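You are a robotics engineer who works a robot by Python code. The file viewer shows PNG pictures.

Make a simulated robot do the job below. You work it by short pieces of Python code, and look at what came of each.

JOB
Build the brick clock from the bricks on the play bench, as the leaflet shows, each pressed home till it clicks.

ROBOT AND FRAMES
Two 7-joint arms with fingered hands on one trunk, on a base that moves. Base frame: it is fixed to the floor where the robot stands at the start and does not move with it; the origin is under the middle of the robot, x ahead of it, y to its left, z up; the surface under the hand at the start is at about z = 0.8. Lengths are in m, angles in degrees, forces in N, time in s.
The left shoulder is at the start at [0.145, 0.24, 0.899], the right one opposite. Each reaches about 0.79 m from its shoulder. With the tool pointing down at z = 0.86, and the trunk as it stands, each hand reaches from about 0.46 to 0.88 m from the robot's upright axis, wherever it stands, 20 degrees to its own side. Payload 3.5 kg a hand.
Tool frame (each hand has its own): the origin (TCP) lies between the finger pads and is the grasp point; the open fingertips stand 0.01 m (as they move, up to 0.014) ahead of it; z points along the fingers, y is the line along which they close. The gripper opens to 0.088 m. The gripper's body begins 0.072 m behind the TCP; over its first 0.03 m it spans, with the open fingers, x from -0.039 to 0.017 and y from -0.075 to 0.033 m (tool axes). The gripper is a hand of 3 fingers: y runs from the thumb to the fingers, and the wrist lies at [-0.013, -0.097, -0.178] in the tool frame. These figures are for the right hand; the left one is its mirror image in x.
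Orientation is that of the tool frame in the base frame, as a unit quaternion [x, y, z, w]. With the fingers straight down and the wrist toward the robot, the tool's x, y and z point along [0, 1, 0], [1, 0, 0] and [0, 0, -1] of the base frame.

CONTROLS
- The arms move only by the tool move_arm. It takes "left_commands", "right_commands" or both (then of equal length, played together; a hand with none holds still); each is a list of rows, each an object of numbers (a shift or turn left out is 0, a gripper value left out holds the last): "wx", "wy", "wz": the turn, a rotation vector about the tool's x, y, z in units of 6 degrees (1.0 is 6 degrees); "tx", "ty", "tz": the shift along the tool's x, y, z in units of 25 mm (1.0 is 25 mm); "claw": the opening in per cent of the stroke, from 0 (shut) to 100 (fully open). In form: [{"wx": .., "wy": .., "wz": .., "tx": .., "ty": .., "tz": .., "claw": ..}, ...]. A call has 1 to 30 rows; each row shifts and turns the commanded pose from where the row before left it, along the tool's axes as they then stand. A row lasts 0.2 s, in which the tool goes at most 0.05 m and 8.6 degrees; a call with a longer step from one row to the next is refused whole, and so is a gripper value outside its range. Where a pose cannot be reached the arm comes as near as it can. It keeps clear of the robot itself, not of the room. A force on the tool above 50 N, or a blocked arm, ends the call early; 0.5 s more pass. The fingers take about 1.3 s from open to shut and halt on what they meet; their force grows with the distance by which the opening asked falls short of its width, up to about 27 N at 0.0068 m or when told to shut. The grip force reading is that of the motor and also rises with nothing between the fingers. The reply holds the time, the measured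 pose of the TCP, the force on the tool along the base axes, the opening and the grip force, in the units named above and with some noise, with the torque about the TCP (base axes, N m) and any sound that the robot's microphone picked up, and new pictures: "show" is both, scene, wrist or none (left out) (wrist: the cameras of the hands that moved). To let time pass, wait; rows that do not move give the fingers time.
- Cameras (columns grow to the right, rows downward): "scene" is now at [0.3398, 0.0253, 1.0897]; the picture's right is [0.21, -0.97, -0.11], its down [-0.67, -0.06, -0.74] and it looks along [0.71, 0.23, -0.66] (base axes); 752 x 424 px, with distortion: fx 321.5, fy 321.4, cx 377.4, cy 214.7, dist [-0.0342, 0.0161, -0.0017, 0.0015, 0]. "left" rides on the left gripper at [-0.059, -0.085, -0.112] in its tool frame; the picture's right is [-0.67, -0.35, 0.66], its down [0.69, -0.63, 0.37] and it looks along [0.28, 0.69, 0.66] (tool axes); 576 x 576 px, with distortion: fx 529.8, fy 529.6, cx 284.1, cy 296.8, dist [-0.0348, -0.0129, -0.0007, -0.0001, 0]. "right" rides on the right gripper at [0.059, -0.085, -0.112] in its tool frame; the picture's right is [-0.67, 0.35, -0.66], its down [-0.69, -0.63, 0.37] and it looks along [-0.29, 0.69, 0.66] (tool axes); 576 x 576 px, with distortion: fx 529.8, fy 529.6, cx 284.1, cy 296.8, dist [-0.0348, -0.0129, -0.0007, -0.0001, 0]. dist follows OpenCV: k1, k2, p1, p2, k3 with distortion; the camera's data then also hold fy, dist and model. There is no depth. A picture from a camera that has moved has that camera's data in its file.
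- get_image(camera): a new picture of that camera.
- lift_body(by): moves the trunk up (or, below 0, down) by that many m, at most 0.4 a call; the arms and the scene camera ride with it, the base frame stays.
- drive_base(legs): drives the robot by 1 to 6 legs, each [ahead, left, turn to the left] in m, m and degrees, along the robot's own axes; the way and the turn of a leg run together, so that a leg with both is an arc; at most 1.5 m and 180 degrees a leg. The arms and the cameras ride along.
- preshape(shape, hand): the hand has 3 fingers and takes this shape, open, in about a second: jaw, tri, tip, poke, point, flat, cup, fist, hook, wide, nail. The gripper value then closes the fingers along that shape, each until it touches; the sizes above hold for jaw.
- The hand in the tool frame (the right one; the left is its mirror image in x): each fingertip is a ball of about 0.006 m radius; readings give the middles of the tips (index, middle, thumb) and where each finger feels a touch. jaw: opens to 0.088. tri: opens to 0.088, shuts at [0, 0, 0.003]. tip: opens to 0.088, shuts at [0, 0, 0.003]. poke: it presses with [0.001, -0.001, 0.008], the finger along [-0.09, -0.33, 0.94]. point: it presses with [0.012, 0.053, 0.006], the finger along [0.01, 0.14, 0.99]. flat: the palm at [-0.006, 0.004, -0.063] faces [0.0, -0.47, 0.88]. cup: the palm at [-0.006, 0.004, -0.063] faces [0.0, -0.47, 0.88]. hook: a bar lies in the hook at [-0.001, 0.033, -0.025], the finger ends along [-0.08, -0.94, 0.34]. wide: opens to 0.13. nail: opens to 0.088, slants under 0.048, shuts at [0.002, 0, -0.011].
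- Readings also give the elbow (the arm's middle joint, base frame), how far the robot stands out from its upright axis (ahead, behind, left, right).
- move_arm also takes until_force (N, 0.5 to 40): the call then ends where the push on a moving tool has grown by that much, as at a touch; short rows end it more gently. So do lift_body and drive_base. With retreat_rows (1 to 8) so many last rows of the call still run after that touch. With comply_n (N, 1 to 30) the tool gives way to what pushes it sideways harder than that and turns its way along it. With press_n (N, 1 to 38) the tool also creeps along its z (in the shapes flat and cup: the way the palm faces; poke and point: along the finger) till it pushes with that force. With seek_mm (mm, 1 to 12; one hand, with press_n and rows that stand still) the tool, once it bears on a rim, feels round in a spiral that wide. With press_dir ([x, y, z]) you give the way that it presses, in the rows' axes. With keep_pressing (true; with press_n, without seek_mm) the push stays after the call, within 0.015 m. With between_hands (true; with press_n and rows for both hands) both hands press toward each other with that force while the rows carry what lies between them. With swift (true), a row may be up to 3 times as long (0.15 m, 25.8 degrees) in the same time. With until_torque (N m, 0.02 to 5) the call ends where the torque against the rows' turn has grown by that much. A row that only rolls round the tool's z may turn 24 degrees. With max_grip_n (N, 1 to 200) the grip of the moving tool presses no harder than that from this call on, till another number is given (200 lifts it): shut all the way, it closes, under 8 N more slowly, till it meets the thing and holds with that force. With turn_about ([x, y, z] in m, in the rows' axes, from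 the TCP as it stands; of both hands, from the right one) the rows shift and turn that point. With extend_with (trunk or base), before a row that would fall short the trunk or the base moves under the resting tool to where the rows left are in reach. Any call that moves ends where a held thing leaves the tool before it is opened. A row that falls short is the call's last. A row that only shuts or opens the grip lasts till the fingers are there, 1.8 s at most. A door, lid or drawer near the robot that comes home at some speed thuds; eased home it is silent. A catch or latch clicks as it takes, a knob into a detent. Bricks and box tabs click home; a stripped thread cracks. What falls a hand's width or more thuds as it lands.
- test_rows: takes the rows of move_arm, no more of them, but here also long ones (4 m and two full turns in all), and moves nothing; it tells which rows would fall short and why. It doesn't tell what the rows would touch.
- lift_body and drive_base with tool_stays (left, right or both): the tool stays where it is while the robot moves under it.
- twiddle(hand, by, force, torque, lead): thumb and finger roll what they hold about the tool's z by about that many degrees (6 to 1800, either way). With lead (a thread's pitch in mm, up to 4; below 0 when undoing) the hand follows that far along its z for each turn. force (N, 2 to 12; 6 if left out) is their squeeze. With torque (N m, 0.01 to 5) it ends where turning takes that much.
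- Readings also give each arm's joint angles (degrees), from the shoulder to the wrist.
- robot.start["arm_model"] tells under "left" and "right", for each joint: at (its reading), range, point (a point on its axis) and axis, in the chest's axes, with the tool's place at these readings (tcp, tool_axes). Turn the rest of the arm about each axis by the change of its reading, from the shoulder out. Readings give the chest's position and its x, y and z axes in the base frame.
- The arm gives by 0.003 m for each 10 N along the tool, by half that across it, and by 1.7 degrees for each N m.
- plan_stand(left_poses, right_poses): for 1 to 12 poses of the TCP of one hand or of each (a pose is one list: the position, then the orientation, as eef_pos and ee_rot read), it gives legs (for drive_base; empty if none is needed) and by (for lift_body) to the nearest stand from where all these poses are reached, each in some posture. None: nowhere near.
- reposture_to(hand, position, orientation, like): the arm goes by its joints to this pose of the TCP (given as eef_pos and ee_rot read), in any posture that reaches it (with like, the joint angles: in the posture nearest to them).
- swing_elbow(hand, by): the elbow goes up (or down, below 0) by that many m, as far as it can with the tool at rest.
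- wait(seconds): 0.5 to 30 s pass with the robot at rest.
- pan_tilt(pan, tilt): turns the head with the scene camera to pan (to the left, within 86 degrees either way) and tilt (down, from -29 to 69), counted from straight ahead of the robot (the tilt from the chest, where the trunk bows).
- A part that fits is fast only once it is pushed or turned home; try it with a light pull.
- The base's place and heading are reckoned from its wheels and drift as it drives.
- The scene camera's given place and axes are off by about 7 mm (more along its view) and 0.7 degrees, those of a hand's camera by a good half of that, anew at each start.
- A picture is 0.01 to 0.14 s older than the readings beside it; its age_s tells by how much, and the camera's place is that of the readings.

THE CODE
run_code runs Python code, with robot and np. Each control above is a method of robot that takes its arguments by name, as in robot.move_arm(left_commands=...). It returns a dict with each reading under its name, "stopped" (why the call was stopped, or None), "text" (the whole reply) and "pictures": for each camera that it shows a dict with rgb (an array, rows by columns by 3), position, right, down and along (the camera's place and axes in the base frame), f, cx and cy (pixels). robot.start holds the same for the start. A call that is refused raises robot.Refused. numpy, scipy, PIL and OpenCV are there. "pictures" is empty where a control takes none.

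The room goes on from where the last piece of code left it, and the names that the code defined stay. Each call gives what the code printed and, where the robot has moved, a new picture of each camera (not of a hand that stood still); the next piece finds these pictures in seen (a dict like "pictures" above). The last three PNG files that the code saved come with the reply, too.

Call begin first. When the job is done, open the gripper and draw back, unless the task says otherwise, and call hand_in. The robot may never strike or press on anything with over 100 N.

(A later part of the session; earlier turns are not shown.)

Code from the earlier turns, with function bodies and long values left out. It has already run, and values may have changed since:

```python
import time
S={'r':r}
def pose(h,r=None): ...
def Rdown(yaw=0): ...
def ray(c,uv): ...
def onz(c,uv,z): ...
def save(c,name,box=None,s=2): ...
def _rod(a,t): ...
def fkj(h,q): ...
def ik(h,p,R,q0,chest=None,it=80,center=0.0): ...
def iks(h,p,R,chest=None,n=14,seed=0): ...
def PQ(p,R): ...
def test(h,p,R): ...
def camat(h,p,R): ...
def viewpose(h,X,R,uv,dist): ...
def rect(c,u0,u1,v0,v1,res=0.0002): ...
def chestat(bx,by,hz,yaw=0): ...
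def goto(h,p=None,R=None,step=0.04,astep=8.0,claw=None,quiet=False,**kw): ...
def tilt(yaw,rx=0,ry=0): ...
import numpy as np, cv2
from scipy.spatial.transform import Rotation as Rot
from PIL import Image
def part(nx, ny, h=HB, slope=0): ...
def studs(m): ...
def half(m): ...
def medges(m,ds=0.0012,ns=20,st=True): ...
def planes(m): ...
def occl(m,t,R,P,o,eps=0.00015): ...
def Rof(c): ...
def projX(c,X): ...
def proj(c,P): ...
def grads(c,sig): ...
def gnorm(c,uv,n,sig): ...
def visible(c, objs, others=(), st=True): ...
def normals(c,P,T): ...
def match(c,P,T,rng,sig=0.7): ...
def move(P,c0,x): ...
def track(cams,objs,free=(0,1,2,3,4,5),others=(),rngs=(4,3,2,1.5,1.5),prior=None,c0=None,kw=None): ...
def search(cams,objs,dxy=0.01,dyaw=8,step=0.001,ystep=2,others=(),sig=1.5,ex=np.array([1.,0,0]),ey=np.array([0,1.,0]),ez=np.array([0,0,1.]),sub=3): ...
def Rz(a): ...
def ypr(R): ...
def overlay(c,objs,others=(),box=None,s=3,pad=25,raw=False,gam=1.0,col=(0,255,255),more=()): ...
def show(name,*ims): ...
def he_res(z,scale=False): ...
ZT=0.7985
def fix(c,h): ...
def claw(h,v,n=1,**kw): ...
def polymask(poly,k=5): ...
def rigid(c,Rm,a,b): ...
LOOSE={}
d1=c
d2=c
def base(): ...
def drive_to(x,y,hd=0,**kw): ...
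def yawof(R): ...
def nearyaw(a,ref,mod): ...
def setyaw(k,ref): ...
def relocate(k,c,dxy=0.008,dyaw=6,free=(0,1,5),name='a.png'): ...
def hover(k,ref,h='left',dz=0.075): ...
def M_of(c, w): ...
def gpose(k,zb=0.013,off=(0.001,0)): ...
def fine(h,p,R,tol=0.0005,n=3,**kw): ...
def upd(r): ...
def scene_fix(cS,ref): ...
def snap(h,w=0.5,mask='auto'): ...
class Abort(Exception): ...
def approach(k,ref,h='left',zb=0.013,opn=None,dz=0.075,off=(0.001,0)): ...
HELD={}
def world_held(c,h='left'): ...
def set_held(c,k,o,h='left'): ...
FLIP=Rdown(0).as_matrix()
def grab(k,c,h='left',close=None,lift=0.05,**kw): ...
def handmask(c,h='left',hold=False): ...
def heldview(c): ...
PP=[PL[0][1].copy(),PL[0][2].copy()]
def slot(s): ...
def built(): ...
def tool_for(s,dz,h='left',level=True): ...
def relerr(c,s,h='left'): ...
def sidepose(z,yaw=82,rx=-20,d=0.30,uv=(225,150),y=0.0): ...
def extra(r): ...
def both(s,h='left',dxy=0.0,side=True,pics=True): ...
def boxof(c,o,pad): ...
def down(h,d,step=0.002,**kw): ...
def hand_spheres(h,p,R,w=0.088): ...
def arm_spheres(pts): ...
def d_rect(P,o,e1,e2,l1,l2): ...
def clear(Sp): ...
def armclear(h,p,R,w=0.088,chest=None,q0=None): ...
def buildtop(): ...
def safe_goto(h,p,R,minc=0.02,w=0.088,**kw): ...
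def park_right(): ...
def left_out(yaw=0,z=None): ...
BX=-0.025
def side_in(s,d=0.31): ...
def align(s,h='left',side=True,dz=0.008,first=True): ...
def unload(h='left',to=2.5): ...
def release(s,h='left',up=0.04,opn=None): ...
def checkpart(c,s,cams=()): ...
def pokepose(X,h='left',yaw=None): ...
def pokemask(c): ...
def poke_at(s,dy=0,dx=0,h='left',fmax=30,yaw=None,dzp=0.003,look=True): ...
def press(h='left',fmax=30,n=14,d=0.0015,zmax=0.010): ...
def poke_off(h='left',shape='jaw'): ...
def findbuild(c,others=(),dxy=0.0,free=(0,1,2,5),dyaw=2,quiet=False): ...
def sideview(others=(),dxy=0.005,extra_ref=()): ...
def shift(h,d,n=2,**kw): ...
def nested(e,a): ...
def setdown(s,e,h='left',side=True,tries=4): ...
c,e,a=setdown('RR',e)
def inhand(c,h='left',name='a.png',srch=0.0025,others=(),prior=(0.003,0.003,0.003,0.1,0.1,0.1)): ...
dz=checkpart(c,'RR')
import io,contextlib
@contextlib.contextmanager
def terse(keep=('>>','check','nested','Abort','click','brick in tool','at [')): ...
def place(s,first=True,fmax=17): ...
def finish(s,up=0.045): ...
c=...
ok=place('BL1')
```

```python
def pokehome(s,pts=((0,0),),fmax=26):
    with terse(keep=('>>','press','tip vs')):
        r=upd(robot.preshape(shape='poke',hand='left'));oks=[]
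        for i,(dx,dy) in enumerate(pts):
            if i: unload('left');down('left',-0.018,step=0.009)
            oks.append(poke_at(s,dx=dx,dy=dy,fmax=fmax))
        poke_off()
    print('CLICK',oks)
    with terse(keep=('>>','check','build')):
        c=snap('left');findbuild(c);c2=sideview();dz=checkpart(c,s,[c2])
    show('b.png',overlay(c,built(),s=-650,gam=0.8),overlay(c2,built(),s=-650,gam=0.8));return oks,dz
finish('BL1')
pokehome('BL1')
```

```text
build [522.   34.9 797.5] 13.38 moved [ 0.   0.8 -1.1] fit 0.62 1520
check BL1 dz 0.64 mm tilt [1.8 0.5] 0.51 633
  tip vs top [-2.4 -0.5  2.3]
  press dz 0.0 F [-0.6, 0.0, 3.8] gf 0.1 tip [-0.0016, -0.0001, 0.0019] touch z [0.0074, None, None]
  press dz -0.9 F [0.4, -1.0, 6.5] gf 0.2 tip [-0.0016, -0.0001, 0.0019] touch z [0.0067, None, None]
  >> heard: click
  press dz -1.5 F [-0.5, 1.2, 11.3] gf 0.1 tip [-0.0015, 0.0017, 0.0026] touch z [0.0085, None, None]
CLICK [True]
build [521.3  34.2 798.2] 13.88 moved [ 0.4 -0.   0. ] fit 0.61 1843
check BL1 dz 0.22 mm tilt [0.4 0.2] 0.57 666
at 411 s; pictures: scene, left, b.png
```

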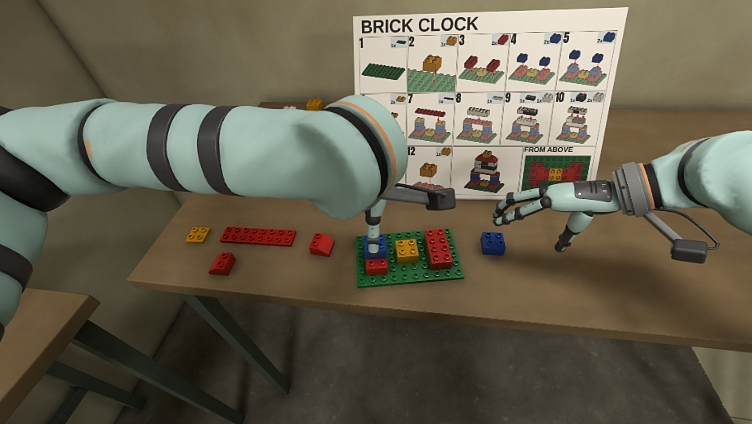

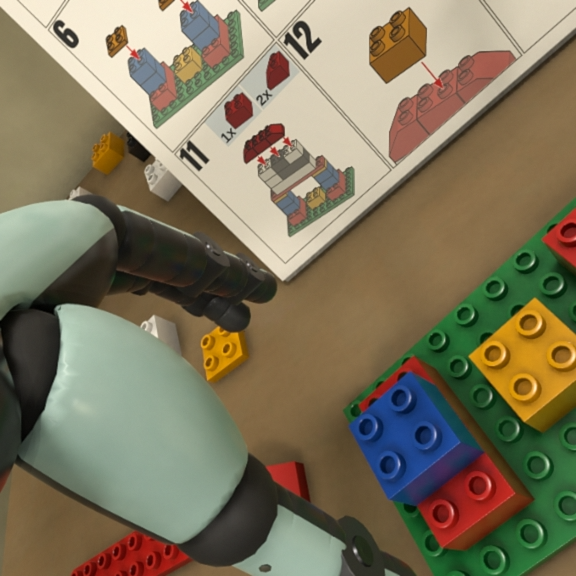

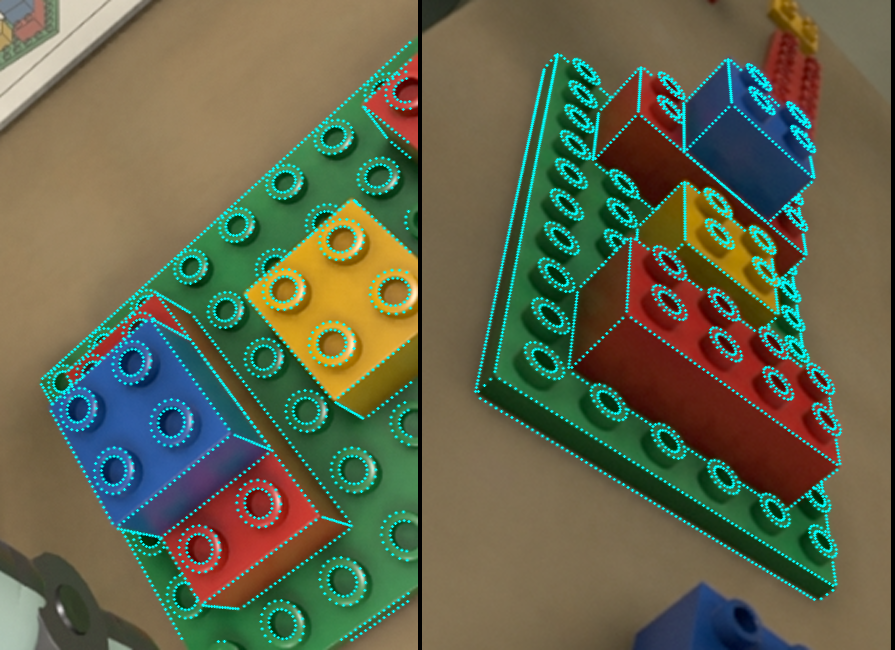

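```python
def place(s,first=True,fmax=12.5,zmax=0.0055):
    with terse(): c,e,a=align(s,first=first)
    print('aligned',np.round(e*1000,1),np.round(a,1))
    with terse(): c,e,a=setdown(s,e)
    print('set',np.round(e*1000,1),np.round(a,1),'in tool',np.round(HELD['left'][2]*1000,1))
    if not nested(e,a): raise Abort('not nested')
    with terse(keep=('>>',)): ok=press(fmax=fmax,zmax=zmax)
    print('CLICK in grip',ok,S['r']['left_wrist_force'])
    return ok
def complete(s,pts=((0,0),),pf=26,**kw):
    ok=place(s,**kw);dz=finish(s)
    if not ok:
        if dz>0.0042: raise Abort('too high')
        oks,dz=pokehome(s,pts,fmax=pf);ok=any(oks)
    CLICKS[s]=ok;print(s,'clicked',ok,'dz %.2f'%(dz*1000))
CLICKS={'Y1':True,'RL':True,'RR':True,'BL1':True}
park_right()
p0,R0=pose('left');safe_goto('left',[p0[0],p0[1],0.91],R0,quiet=True)
print(armclear('left',LOOSE['Bc'][1]+[0,0,0.016],Rdown(3)))
with terse(): c=approach('Bc',3)
with terse(keep=('>>','in hand')): c=grab('Bc',c,lift=0.07)
complete('BR1')
```

```text
{'leaf': 0.038, 'wall': 0.386, 'prop': 0.182, 'table': 0.005, 'err': np.float64(0.0), 'margin': 41}
Bc at [ 0.5594 -0.0983  0.7985] yaw 4.6 moved [ 3.9 -1.8  0. ] sc 0.67 0.66 346
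Bc at [ 0.5603 -0.0972  0.7985] yaw 4.5 moved [0.9 1.1 0. ] sc 0.68 0.64 300
Bc at [ 0.5593 -0.0966  0.7985] yaw 4.5 moved [-1.   0.6  0. ] sc 0.00 0.66 288
brick in tool [ 1.2 -2.1 15.1] tips [[-0.0051, 0.0318, 0.0038], [0.0086, 0.0304, 0.0029], [-0.0002, -0.0307, 0.0019]]
in hand Bc [ 0.1 -0.9 14.5] ypr [ 2.3 -0.4  0.5] fit 0.71 256

aligned [-0.1 -0.   8.2] [-0.2  0.4 -0.1]
nested True
set [0.1 0.  3.2] [0.  0.1 0.4] in tool [ 1.9 -0.3 14.5]

CLICK in grip False [-0.7, 0.8, 14.6]
build [521.2  33.6 798. ] 13.76 moved [-0.2 -0.5 -1.8] fit 0.6 1196
check BR1 dz 0.80 mm tilt [ 1.2 -0.4] 0.57 643
  tip vs top [-1.3 -0.1  2.4]
  press dz -0.4 F [-0.5, -1.2, 4.2] gf 0.0 tip [-0.0019, -0.0001, 0.0027] touch z [0.0073, None, None]
  press dz -0.5 F [0.2, -0.1, 4.8] gf 0.0 tip [-0.0016, 0.0011, 0.0033] touch z [0.0091, None, None]
  >> heard: click
  press dz 0.1 F [0.5, -0.5, 9.5] gf 0.0 tip [-0.0016, 0.0011, 0.0033] touch z [0.0087, None, None]
CLICK [True]
build [519.7  35.  798.6] 13.32 moved [-1.9  0.2  1.2] fit 0.56 1716
check BR1 dz 0.36 mm tilt [0.3 0.5] 0.6 667
BR1 clicked True dz 0.36
at 464 s; pictures: scene, right, left, a.png, b.png
```

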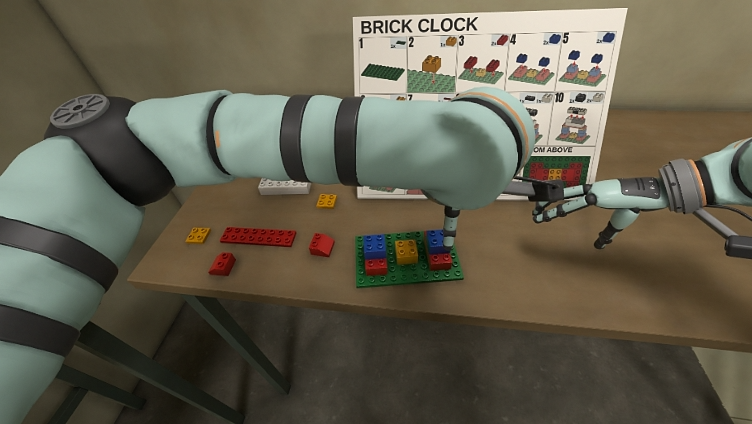

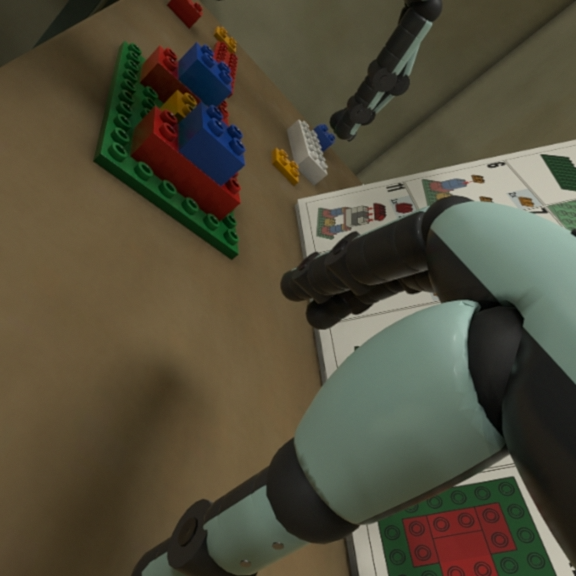

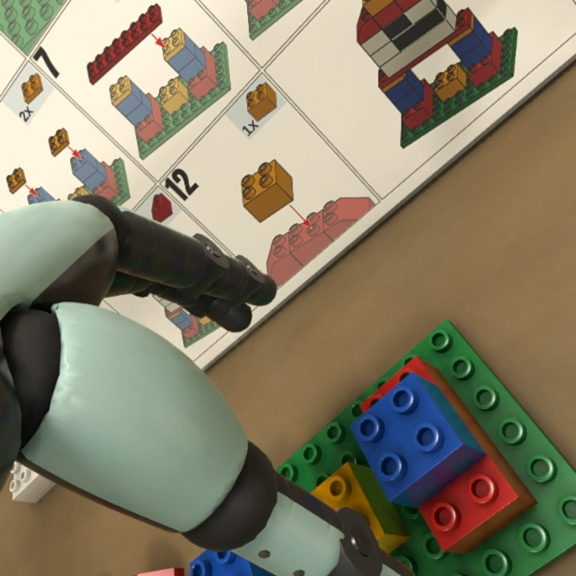

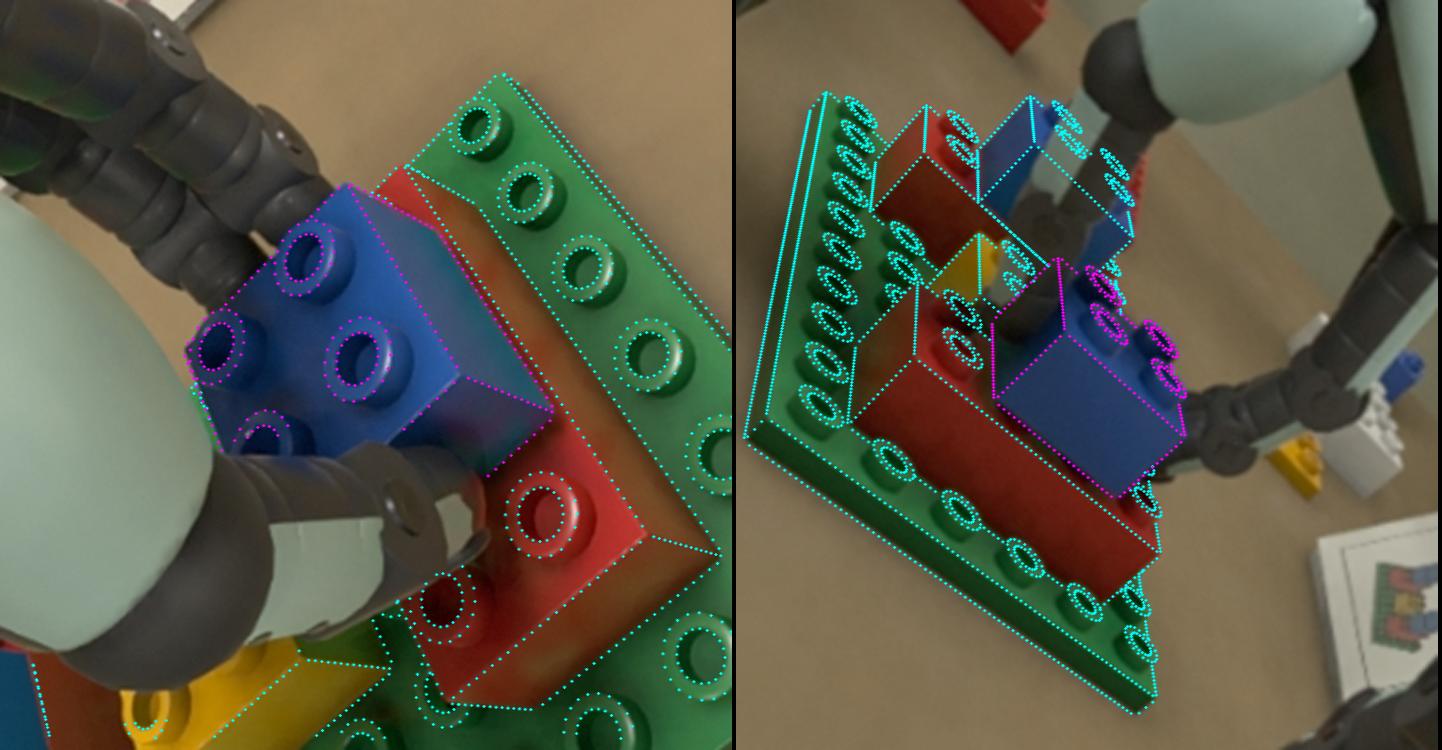

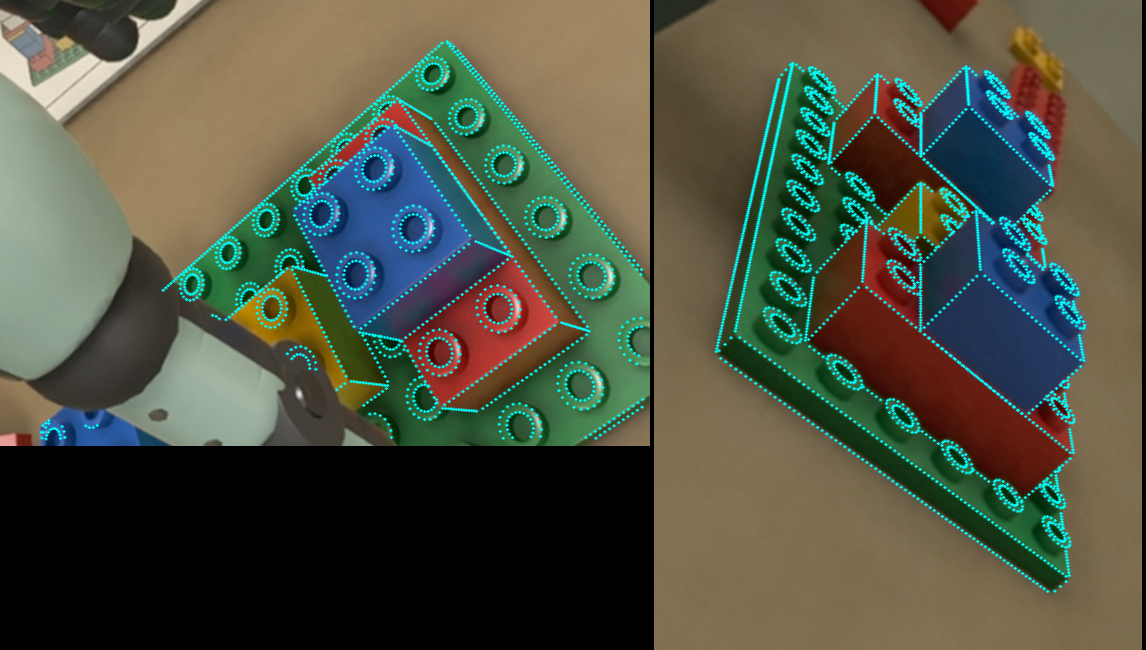

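```python
def reach(k,yaw,dzs=(0.016,0.075),chest=None,q0=None):
    a=nearyaw(ypr(LOOSE[k][2])[0],yaw,90)
    return [armclear('left',LOOSE[k][1]+[0,0,dz],Rdown(a),w=0.05,chest=chest,q0=q0 or [85,70,-40,70,110,-90,40]) for dz in dzs]
print(reach('Bb',-18))
park_right();left_out(-5);drive_to(0.04,0)
with terse(): c=approach('Bb',-18)
with terse(keep=('>>','in hand')): c=grab('Bb',c)
left_out(10);drive_to(BX,0)
complete('BL2')
```

```text
[{'leaf': 0.229, 'wall': 0.254, 'prop': 0.312, 'table': 0.005, 'err': np.float64(0.0001), 'margin': 46}, {'leaf': 0.232, 'wall': 0.254, 'prop': 0.311, 'table': 0.064, 'err': np.float64(0.0), 'margin': 47}]
base [0.038, 0.0037, 0.3] None
Bb at [0.6903 0.423  0.7985] yaw -16.8 moved [0.5 0.3 0. ] sc 0.63 0.7 338
Bb at [0.6906 0.4218 0.7985] yaw -16.9 moved [ 0.3 -1.1  0. ] sc 0.64 0.59 309
Bb at [0.6902 0.4223 0.7985] yaw -16.8 moved [-0.4  0.5  0. ] sc 0.00 0.63 294
brick in tool [ 1.1 -0.1 15.8] tips [[-0.0055, 0.0315, 0.0031], [0.0083, 0.0305, 0.0033], [-0.0003, -0.032, 0.0029]]
in hand Bb [ 1.6 -0.2 15.8] ypr [-1.3 -0.  -0.8] fit 0.67 250
base [-0.0166, -0.0066, 0.4] None

aligned [-0.8 -0.1  8.4] [-0.2  0.3  0.1]
nested True
set [0.2 0.1 3.4] [ 0.2 -0.3  0.7] in tool [ 2.  -0.5 16.5]
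  >> heard: click
CLICK in grip True [-1.0, 3.5, 15.7]
build [520.6  34.5 797.6] 13.25 moved [ 0.8  0.9 -0. ] fit 0.61 1399
check BL2 dz -0.01 mm tilt [0.6 0.2] 0.52 619
BL2 clicked True dz -0.01
at 516 s; pictures: scene, right, left, a.png, b.png
```

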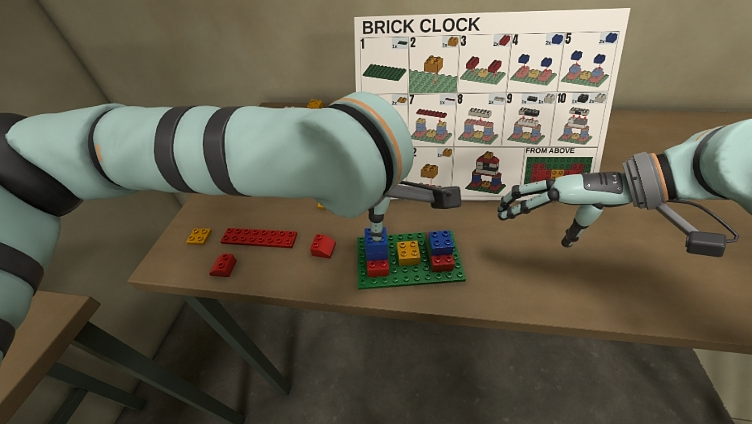

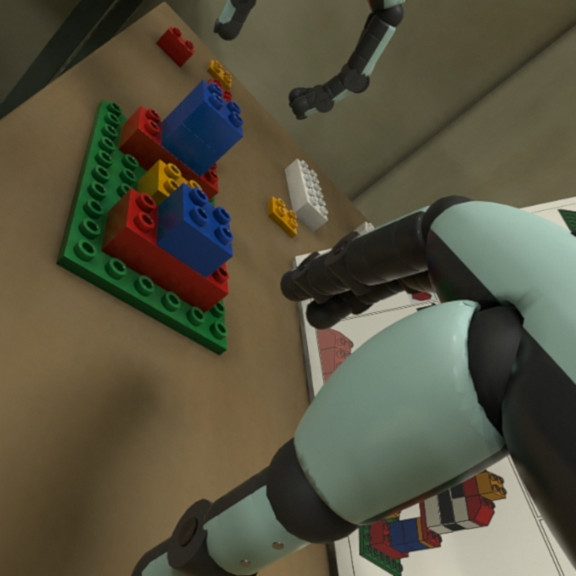

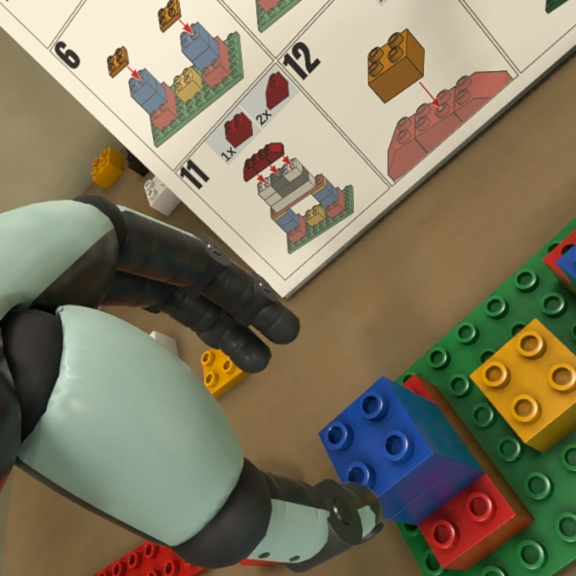

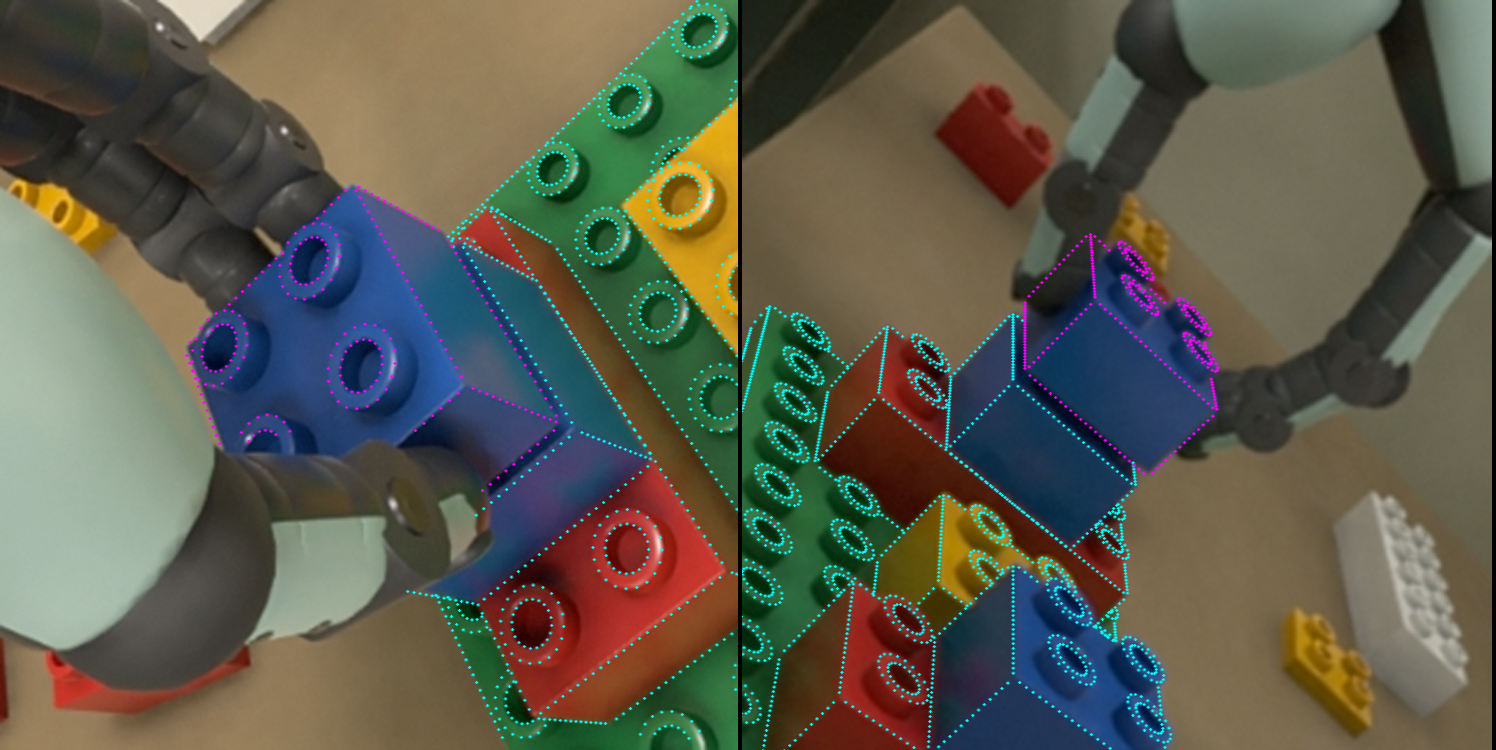

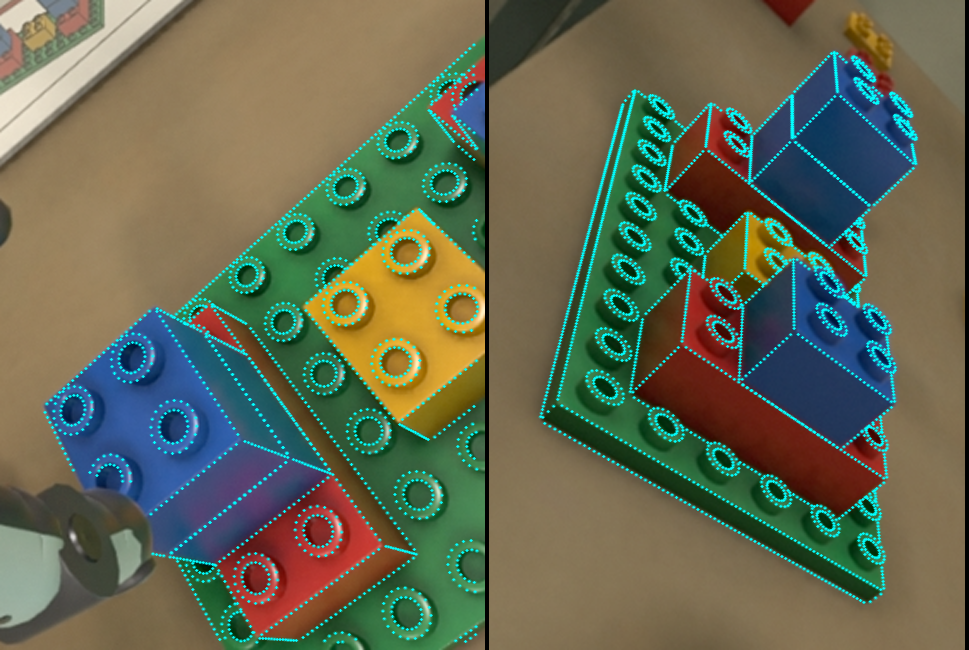

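```python
CLICKS['BL2']=True
park_right();left_out(0,z=0.95)
goto('left',[0.45,0.42,0.95],Rdown(0),quiet=True)
ims=[];RV=[]
for pan,tl in ((55,35),(-50,35),(-86,40),(86,40)):
    r=upd(robot.pan_tilt(pan=pan,tilt=tl));RV.append(r['pictures']['scene']);ims.append(RV[-1]['rgb'])
r=upd(robot.pan_tilt(pan=10,tilt=30))
Image.fromarray(np.vstack([np.hstack(ims[:2]),np.hstack(ims[2:])])).save('a.png')
# left wall from its foot line, back wall from the room corner
print(onz(d1,[(116,120),(110,290)],0.0),onz(d2,[(905-756,140),(866-756,290)],0.0))
c0=robot.start['pictures']['scene']
for uv in ((85,110),(165,208)):
    d=ray(c0,uv)[0];print(d,[np.round(c0['position']+d*(y-c0['position'][1])/d[1],3) for y in (0.95,1.0,1.05)])
```

```text
[[ 0.62518042  1.00219283  0.        ]
 [-0.01577598  0.98629956  0.        ]] [[0.74240558 1.02017523 0.        ]
 [0.09062493 1.07785682 0.        ]]
[ 0.52832251  0.81836651 -0.22616713] [array([0.937, 0.95 , 0.834]), array([0.969, 1.   , 0.82 ]), array([1.001, 1.05 , 0.807])]
[ 0.48834275  0.73021847 -0.47780994] [array([0.958, 0.95 , 0.485]), array([0.992, 1.   , 0.452]), array([1.025, 1.05 , 0.419])]
at 533 s; pictures: scene, right, left, a.png
```

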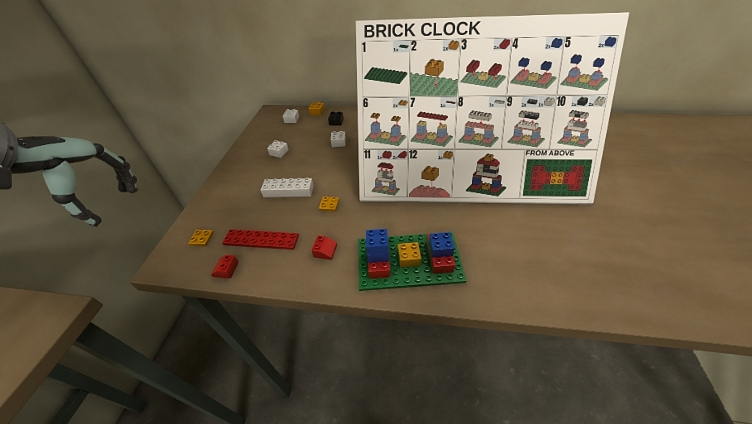

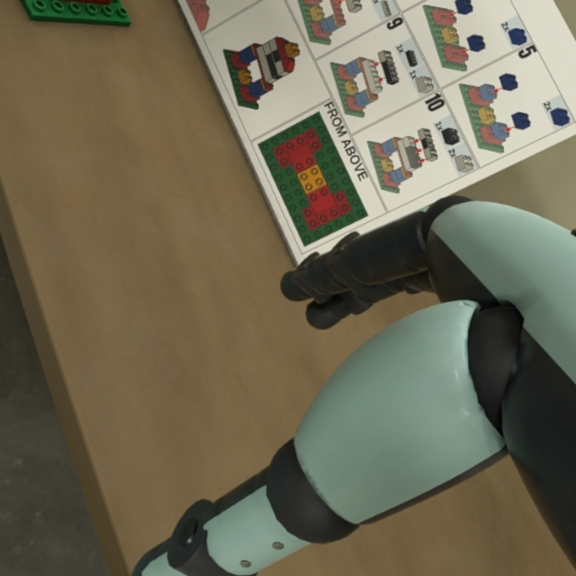

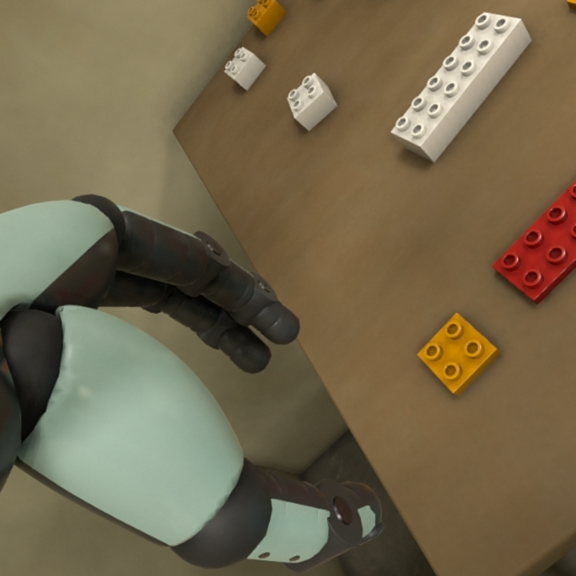

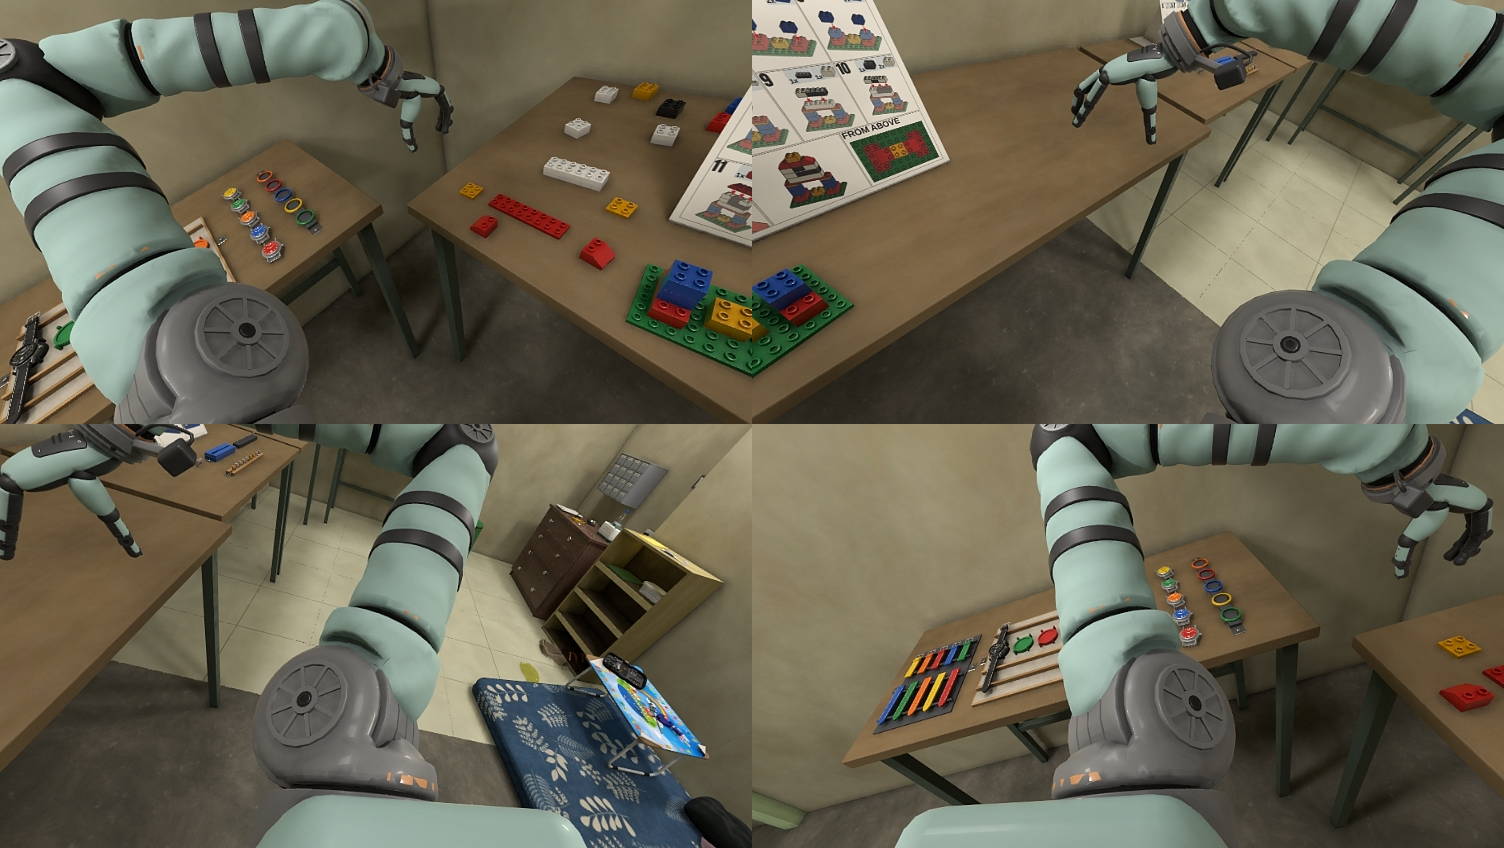

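```python
cL=snap('left');save(cL,'a.png',box=(140,100,480,576),s=2.5)
print('corner',onz(cL,[(349,431),(310,470)],0.0),'table',onz(cL,[(174,131),(430,565),(275,15)],ZT))
print('mattress',onz(RV[2],[(475,258),(520,380)],0.1))
cS2=scene_fix(snap('scene'),built()+[LOOSE[k] for k in ('W6','P8')])
print('front edge',onz(cS2,[(131,284),(400,307),(750,346)],ZT),'far',onz(cS2,[(263,105),(350,106),(630,111),(750,116)],ZT))
print('leaflet',onz(cS2,[(360,201),(593,203)],ZT+0.003))
save(cS2,'b.png',s=2)
```

```text
corner [[0.99359269 0.84224732 0.        ]
 [0.98271291 0.98578244 0.        ]] table [[0.98471296 0.49412605 0.7985    ]
 [0.44014355 0.47494567 0.7985    ]
 [0.96630718 0.31984745 0.7985    ]]
mattress [[-0.68616073 -1.33158646  0.1       ]
 [-0.78076557 -0.69209043  0.1       ]]
scene ref 0.55 [-5.1  6.  -2.8] [-0.37  0.3   0.23] 0.53
front edge [[ 0.40816753  0.46421117  0.7985    ]
 [ 0.43805385  0.03697195  0.7985    ]
 [ 0.45117226 -0.40011783  0.7985    ]] far [[ 0.98427252  0.49533017  0.7985    ]
 [ 0.99903111  0.24705431  0.7985    ]
 [ 1.04193609 -0.45443657  0.7985    ]
 [ 1.03944037 -0.70504687  0.7985    ]]
leaflet [[ 0.63954847  0.13945903  0.8015    ]
 [ 0.68945746 -0.27918536  0.8015    ]]
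at 534 s; pictures: scene, a.png, b.png
```

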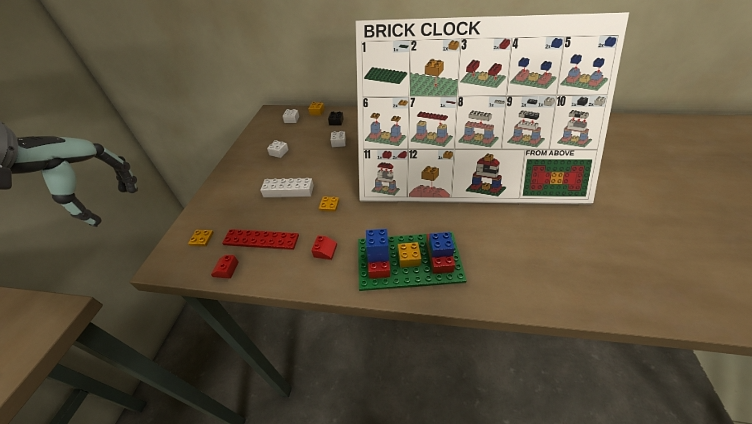

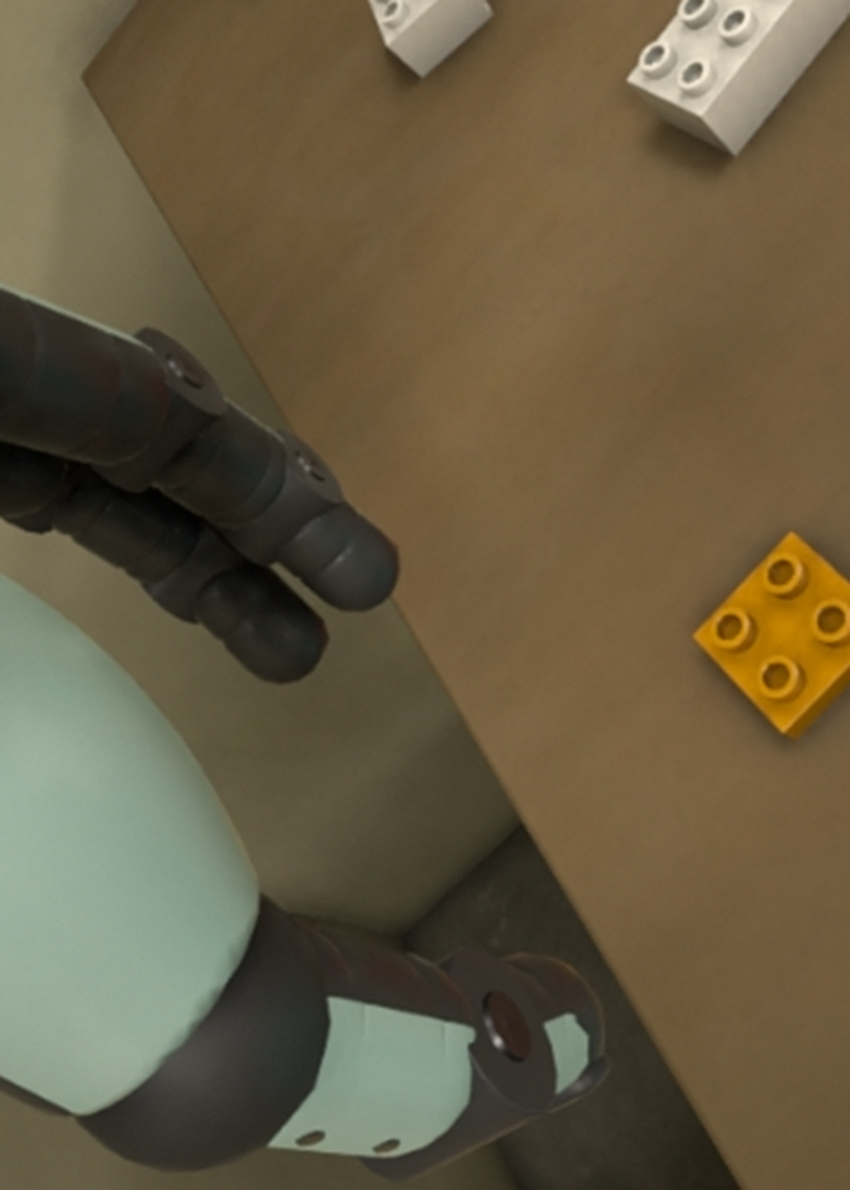

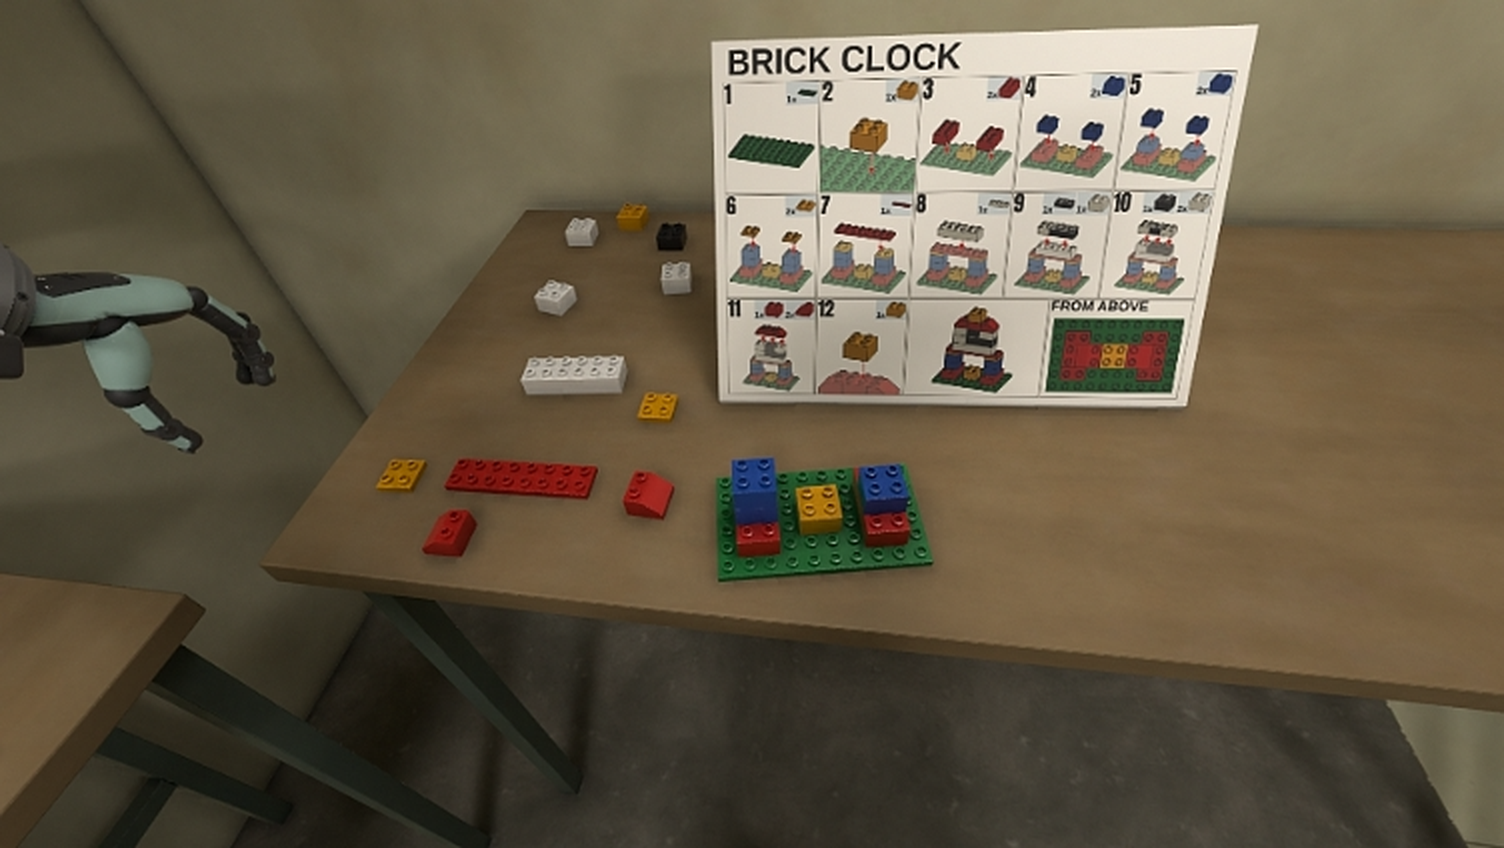

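```python
BL=np.array([0.637,0.143,0.803]);BR=np.array([0.686,-0.276,0.803]);TL=np.array([0.787,0.160,1.061])
ex=(BR-BL)/np.linalg.norm(BR-BL);ey=TL-BL;ey-=ex*(ey@ex);H=np.linalg.norm(ey);ey/=H;nrm=np.cross(ex,ey);LW=np.linalg.norm(BR-BL)
back=np.cross([0,0,1.],ex);back/=np.linalg.norm(back)
SBOT=BL+ex*0.08+back*0.18;SBOT[2]=0.80;STOP=BL+ex*0.08+ey*0.22
WALLX=1.016
def gR(yaw,rx=0,ry=0): return Rdown(yaw)*Rot.from_euler('y',ry,degrees=True)*Rot.from_euler('x',rx,degrees=True)
def evalgrasp(h,p,R,ch,q0,w=0.05):
    q,e,m,pts=ik(h,p,R,q0,ch,it=40,center=0.3)
    if e>1.5e-3: return None
    Sp=np.vstack([hand_spheres(h,np.array(p),R,w),arm_spheres(pts)]);d=clear(Sp)
    A=arm_spheres(pts);on=(A[:,0]>0.41-A[:,3]);d['armtab']=(A[on,2]-A[on,3]-ZT).min() if on.any() else 1
    return q,m,d
res=[];t0=time.time()
t=LOOSE['Bd'][1]
for yaw in (-91.6,-1.6):
  for ry in ((-30,-20,-10,0) if yaw<-45 else (0,15,30)):
    for rx in (0,-8):
      R=gR(yaw,rx,ry if yaw>-45 else -ry);p=t+[0,0,0.0125]-R.apply([0.001,0,0.003])
      for hd in (0,-20,-40):
        for by in (0.0,0.1,0.2):
          for hz in (0.95,1.025):
            bx=0.43-0.045*by-0.26
            o=evalgrasp('left',p,R,chestat(bx,by,hz,hd),[85,60,-40,50,120,-95,-20] if yaw<-45 else [80,70,-40,70,90,-85,70])
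            if o: res.append((min(o[2]['leaf'],o[2]['wall']+0.015,o[2]['prop'],o[2]['armtab']-0.02),yaw,rx,ry,np.round(R.apply([0,0,1]),2),hd,by,hz,np.round(o[0]),round(o[1]),{k:round(float(v),3) for k,v in o[2].items()}))
print(time.time()-t0,len(res))
for x in sorted(res,key=lambda x:-(min(x[0],0.04)+min(x[9],25)*0.001-abs(x[3])*0.0004-abs(x[2])*0.0005))[:14]: print(x)
```

```text
4.565936326980591 187
(np.float64(0.05357979808223722), -91.6, 0, -20, array([ 0.34, -0.01, -0.94]), 0, 0.0, 0.95, array([ 103.,   33.,  -15.,   27.,  103., -102.,  -60.]), 25, {'leaf': 0.064, 'wall': 0.039, 'prop': 0.119, 'table': 0.003, 'armtab': 0.076})
(np.float64(0.05357979808223722), -91.6, 0, -20, array([ 0.34, -0.01, -0.94]), -20, 0.0, 1.025, array([ 65.,  56.,  -7.,  50., 112., -97., -58.]), 48, {'leaf': 0.077, 'wall': 0.039, 'prop': 0.119, 'table': 0.003, 'armtab': 0.076})
(np.float64(0.05357979808223722), -91.6, 0, -20, array([ 0.34, -0.01, -0.94]), -20, 0.1, 1.025, array([ 71.,  50., -17.,  52., 106., -89., -52.]), 50, {'leaf': 0.105, 'wall': 0.039, 'prop': 0.119, 'table': 0.003, 'armtab': 0.076})
(np.float64(0.05357979808223722), -91.6, 0, -20, array([ 0.34, -0.01, -0.94]), -20, 0.2, 1.025, array([ 80.,  40., -23.,  44.,  99., -82., -50.]), 42, {'leaf': 0.115, 'wall': 0.039, 'prop': 0.119, 'table': 0.003, 'armtab': 0.089})
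(np.float64(0.04973339283611168), -91.6, 0, -20, array([ 0.34, -0.01, -0.94]), -40, 0.0, 1.025, array([ 20.,  72.,  27.,  63., 123., -97., -57.]), 41, {'leaf': 0.078, 'wall': 0.039, 'prop': 0.119, 'table': 0.003, 'armtab': 0.07})
(np.float64(0.05357979808223722), -91.6, 0, -20, array([ 0.34, -0.01, -0.94]), -40, 0.1, 1.025, array([ 29.,  73.,  10.,  70., 118., -84., -50.]), 46, {'leaf': 0.113, 'wall': 0.039, 'prop': 0.119, 'table': 0.003, 'armtab': 0.076})
(np.float64(0.05357979808223722), -91.6, 0, -20, array([ 0.34, -0.01, -0.94]), -40, 0.2, 1.025, array([ 45.,  71.,  -8.,  71., 111., -77., -42.]), 53, {'leaf': 0.125, 'wall': 0.039, 'prop': 0.119, 'table': 0.003, 'armtab': 0.081})
(np.float64(0.05226853310445702), -91.6, 0, -30, array([ 0.5 , -0.01, -0.87]), 0, 0.2, 0.95, array([108.,  16., -29.,  28.,  92., -75., -58.]), 26, {'leaf': 0.107, 'wall': 0.039, 'prop': 0.11, 'table': 0.002, 'armtab': 0.072})
(np.float64(0.04225511821969975), -91.6, 0, -30, array([ 0.5 , -0.01, -0.87]), -20, 0.1, 1.025, array([ 64.,  54., -20.,  65., 102., -75., -55.]), 62, {'leaf': 0.109, 'wall': 0.039, 'prop': 0.11, 'table': 0.002, 'armtab': 0.062})
(np.float64(0.050820536368683125), -91.6, 0, -30, array([ 0.5 , -0.01, -0.87]), -20, 0.2, 1.025, array([ 74.,  45., -29.,  59.,  94., -69., -49.]), 57, {'leaf': 0.112, 'wall': 0.039, 'prop': 0.11, 'table': 0.002, 'armtab': 0.071})
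(np.float64(0.04520085175540635), -91.6, 0, -30, array([ 0.5 , -0.01, -0.87]), -40, 0.0, 1.025, array([  8.,  71.,  31.,  73., 120., -81., -66.]), 44, {'leaf': 0.089, 'wall': 0.039, 'prop': 0.11, 'table': 0.002, 'armtab': 0.065})
(np.float64(0.054242081734971796), -91.6, 0, -30, array([ 0.5 , -0.01, -0.87]), -40, 0.1, 1.025, array([ 18.,  76.,  11.,  80., 114., -66., -57.]), 50, {'leaf': 0.111, 'wall': 0.039, 'prop': 0.11, 'table': 0.002, 'armtab': 0.085})
(np.float64(0.0478769801527157), -91.6, 0, -30, array([ 0.5 , -0.01, -0.87]), -40, 0.2, 0.95, array([ 33.,  89.,   3.,  89., 114., -64., -39.]), 50, {'leaf': 0.112, 'wall': 0.039, 'prop': 0.11, 'table': 0.002, 'armtab': 0.068})
(np.float64(0.054242081734971796), -91.6, 0, -30, array([ 0.5 , -0.01, -0.87]), -40, 0.2, 1.025, array([ 38.,  77., -12.,  81., 105., -59., -45.]), 59, {'leaf': 0.112, 'wall': 0.039, 'prop': 0.11, 'table': 0.002, 'armtab': 0.095})
at 534 s; pictures: none, as the robot has not moved
```

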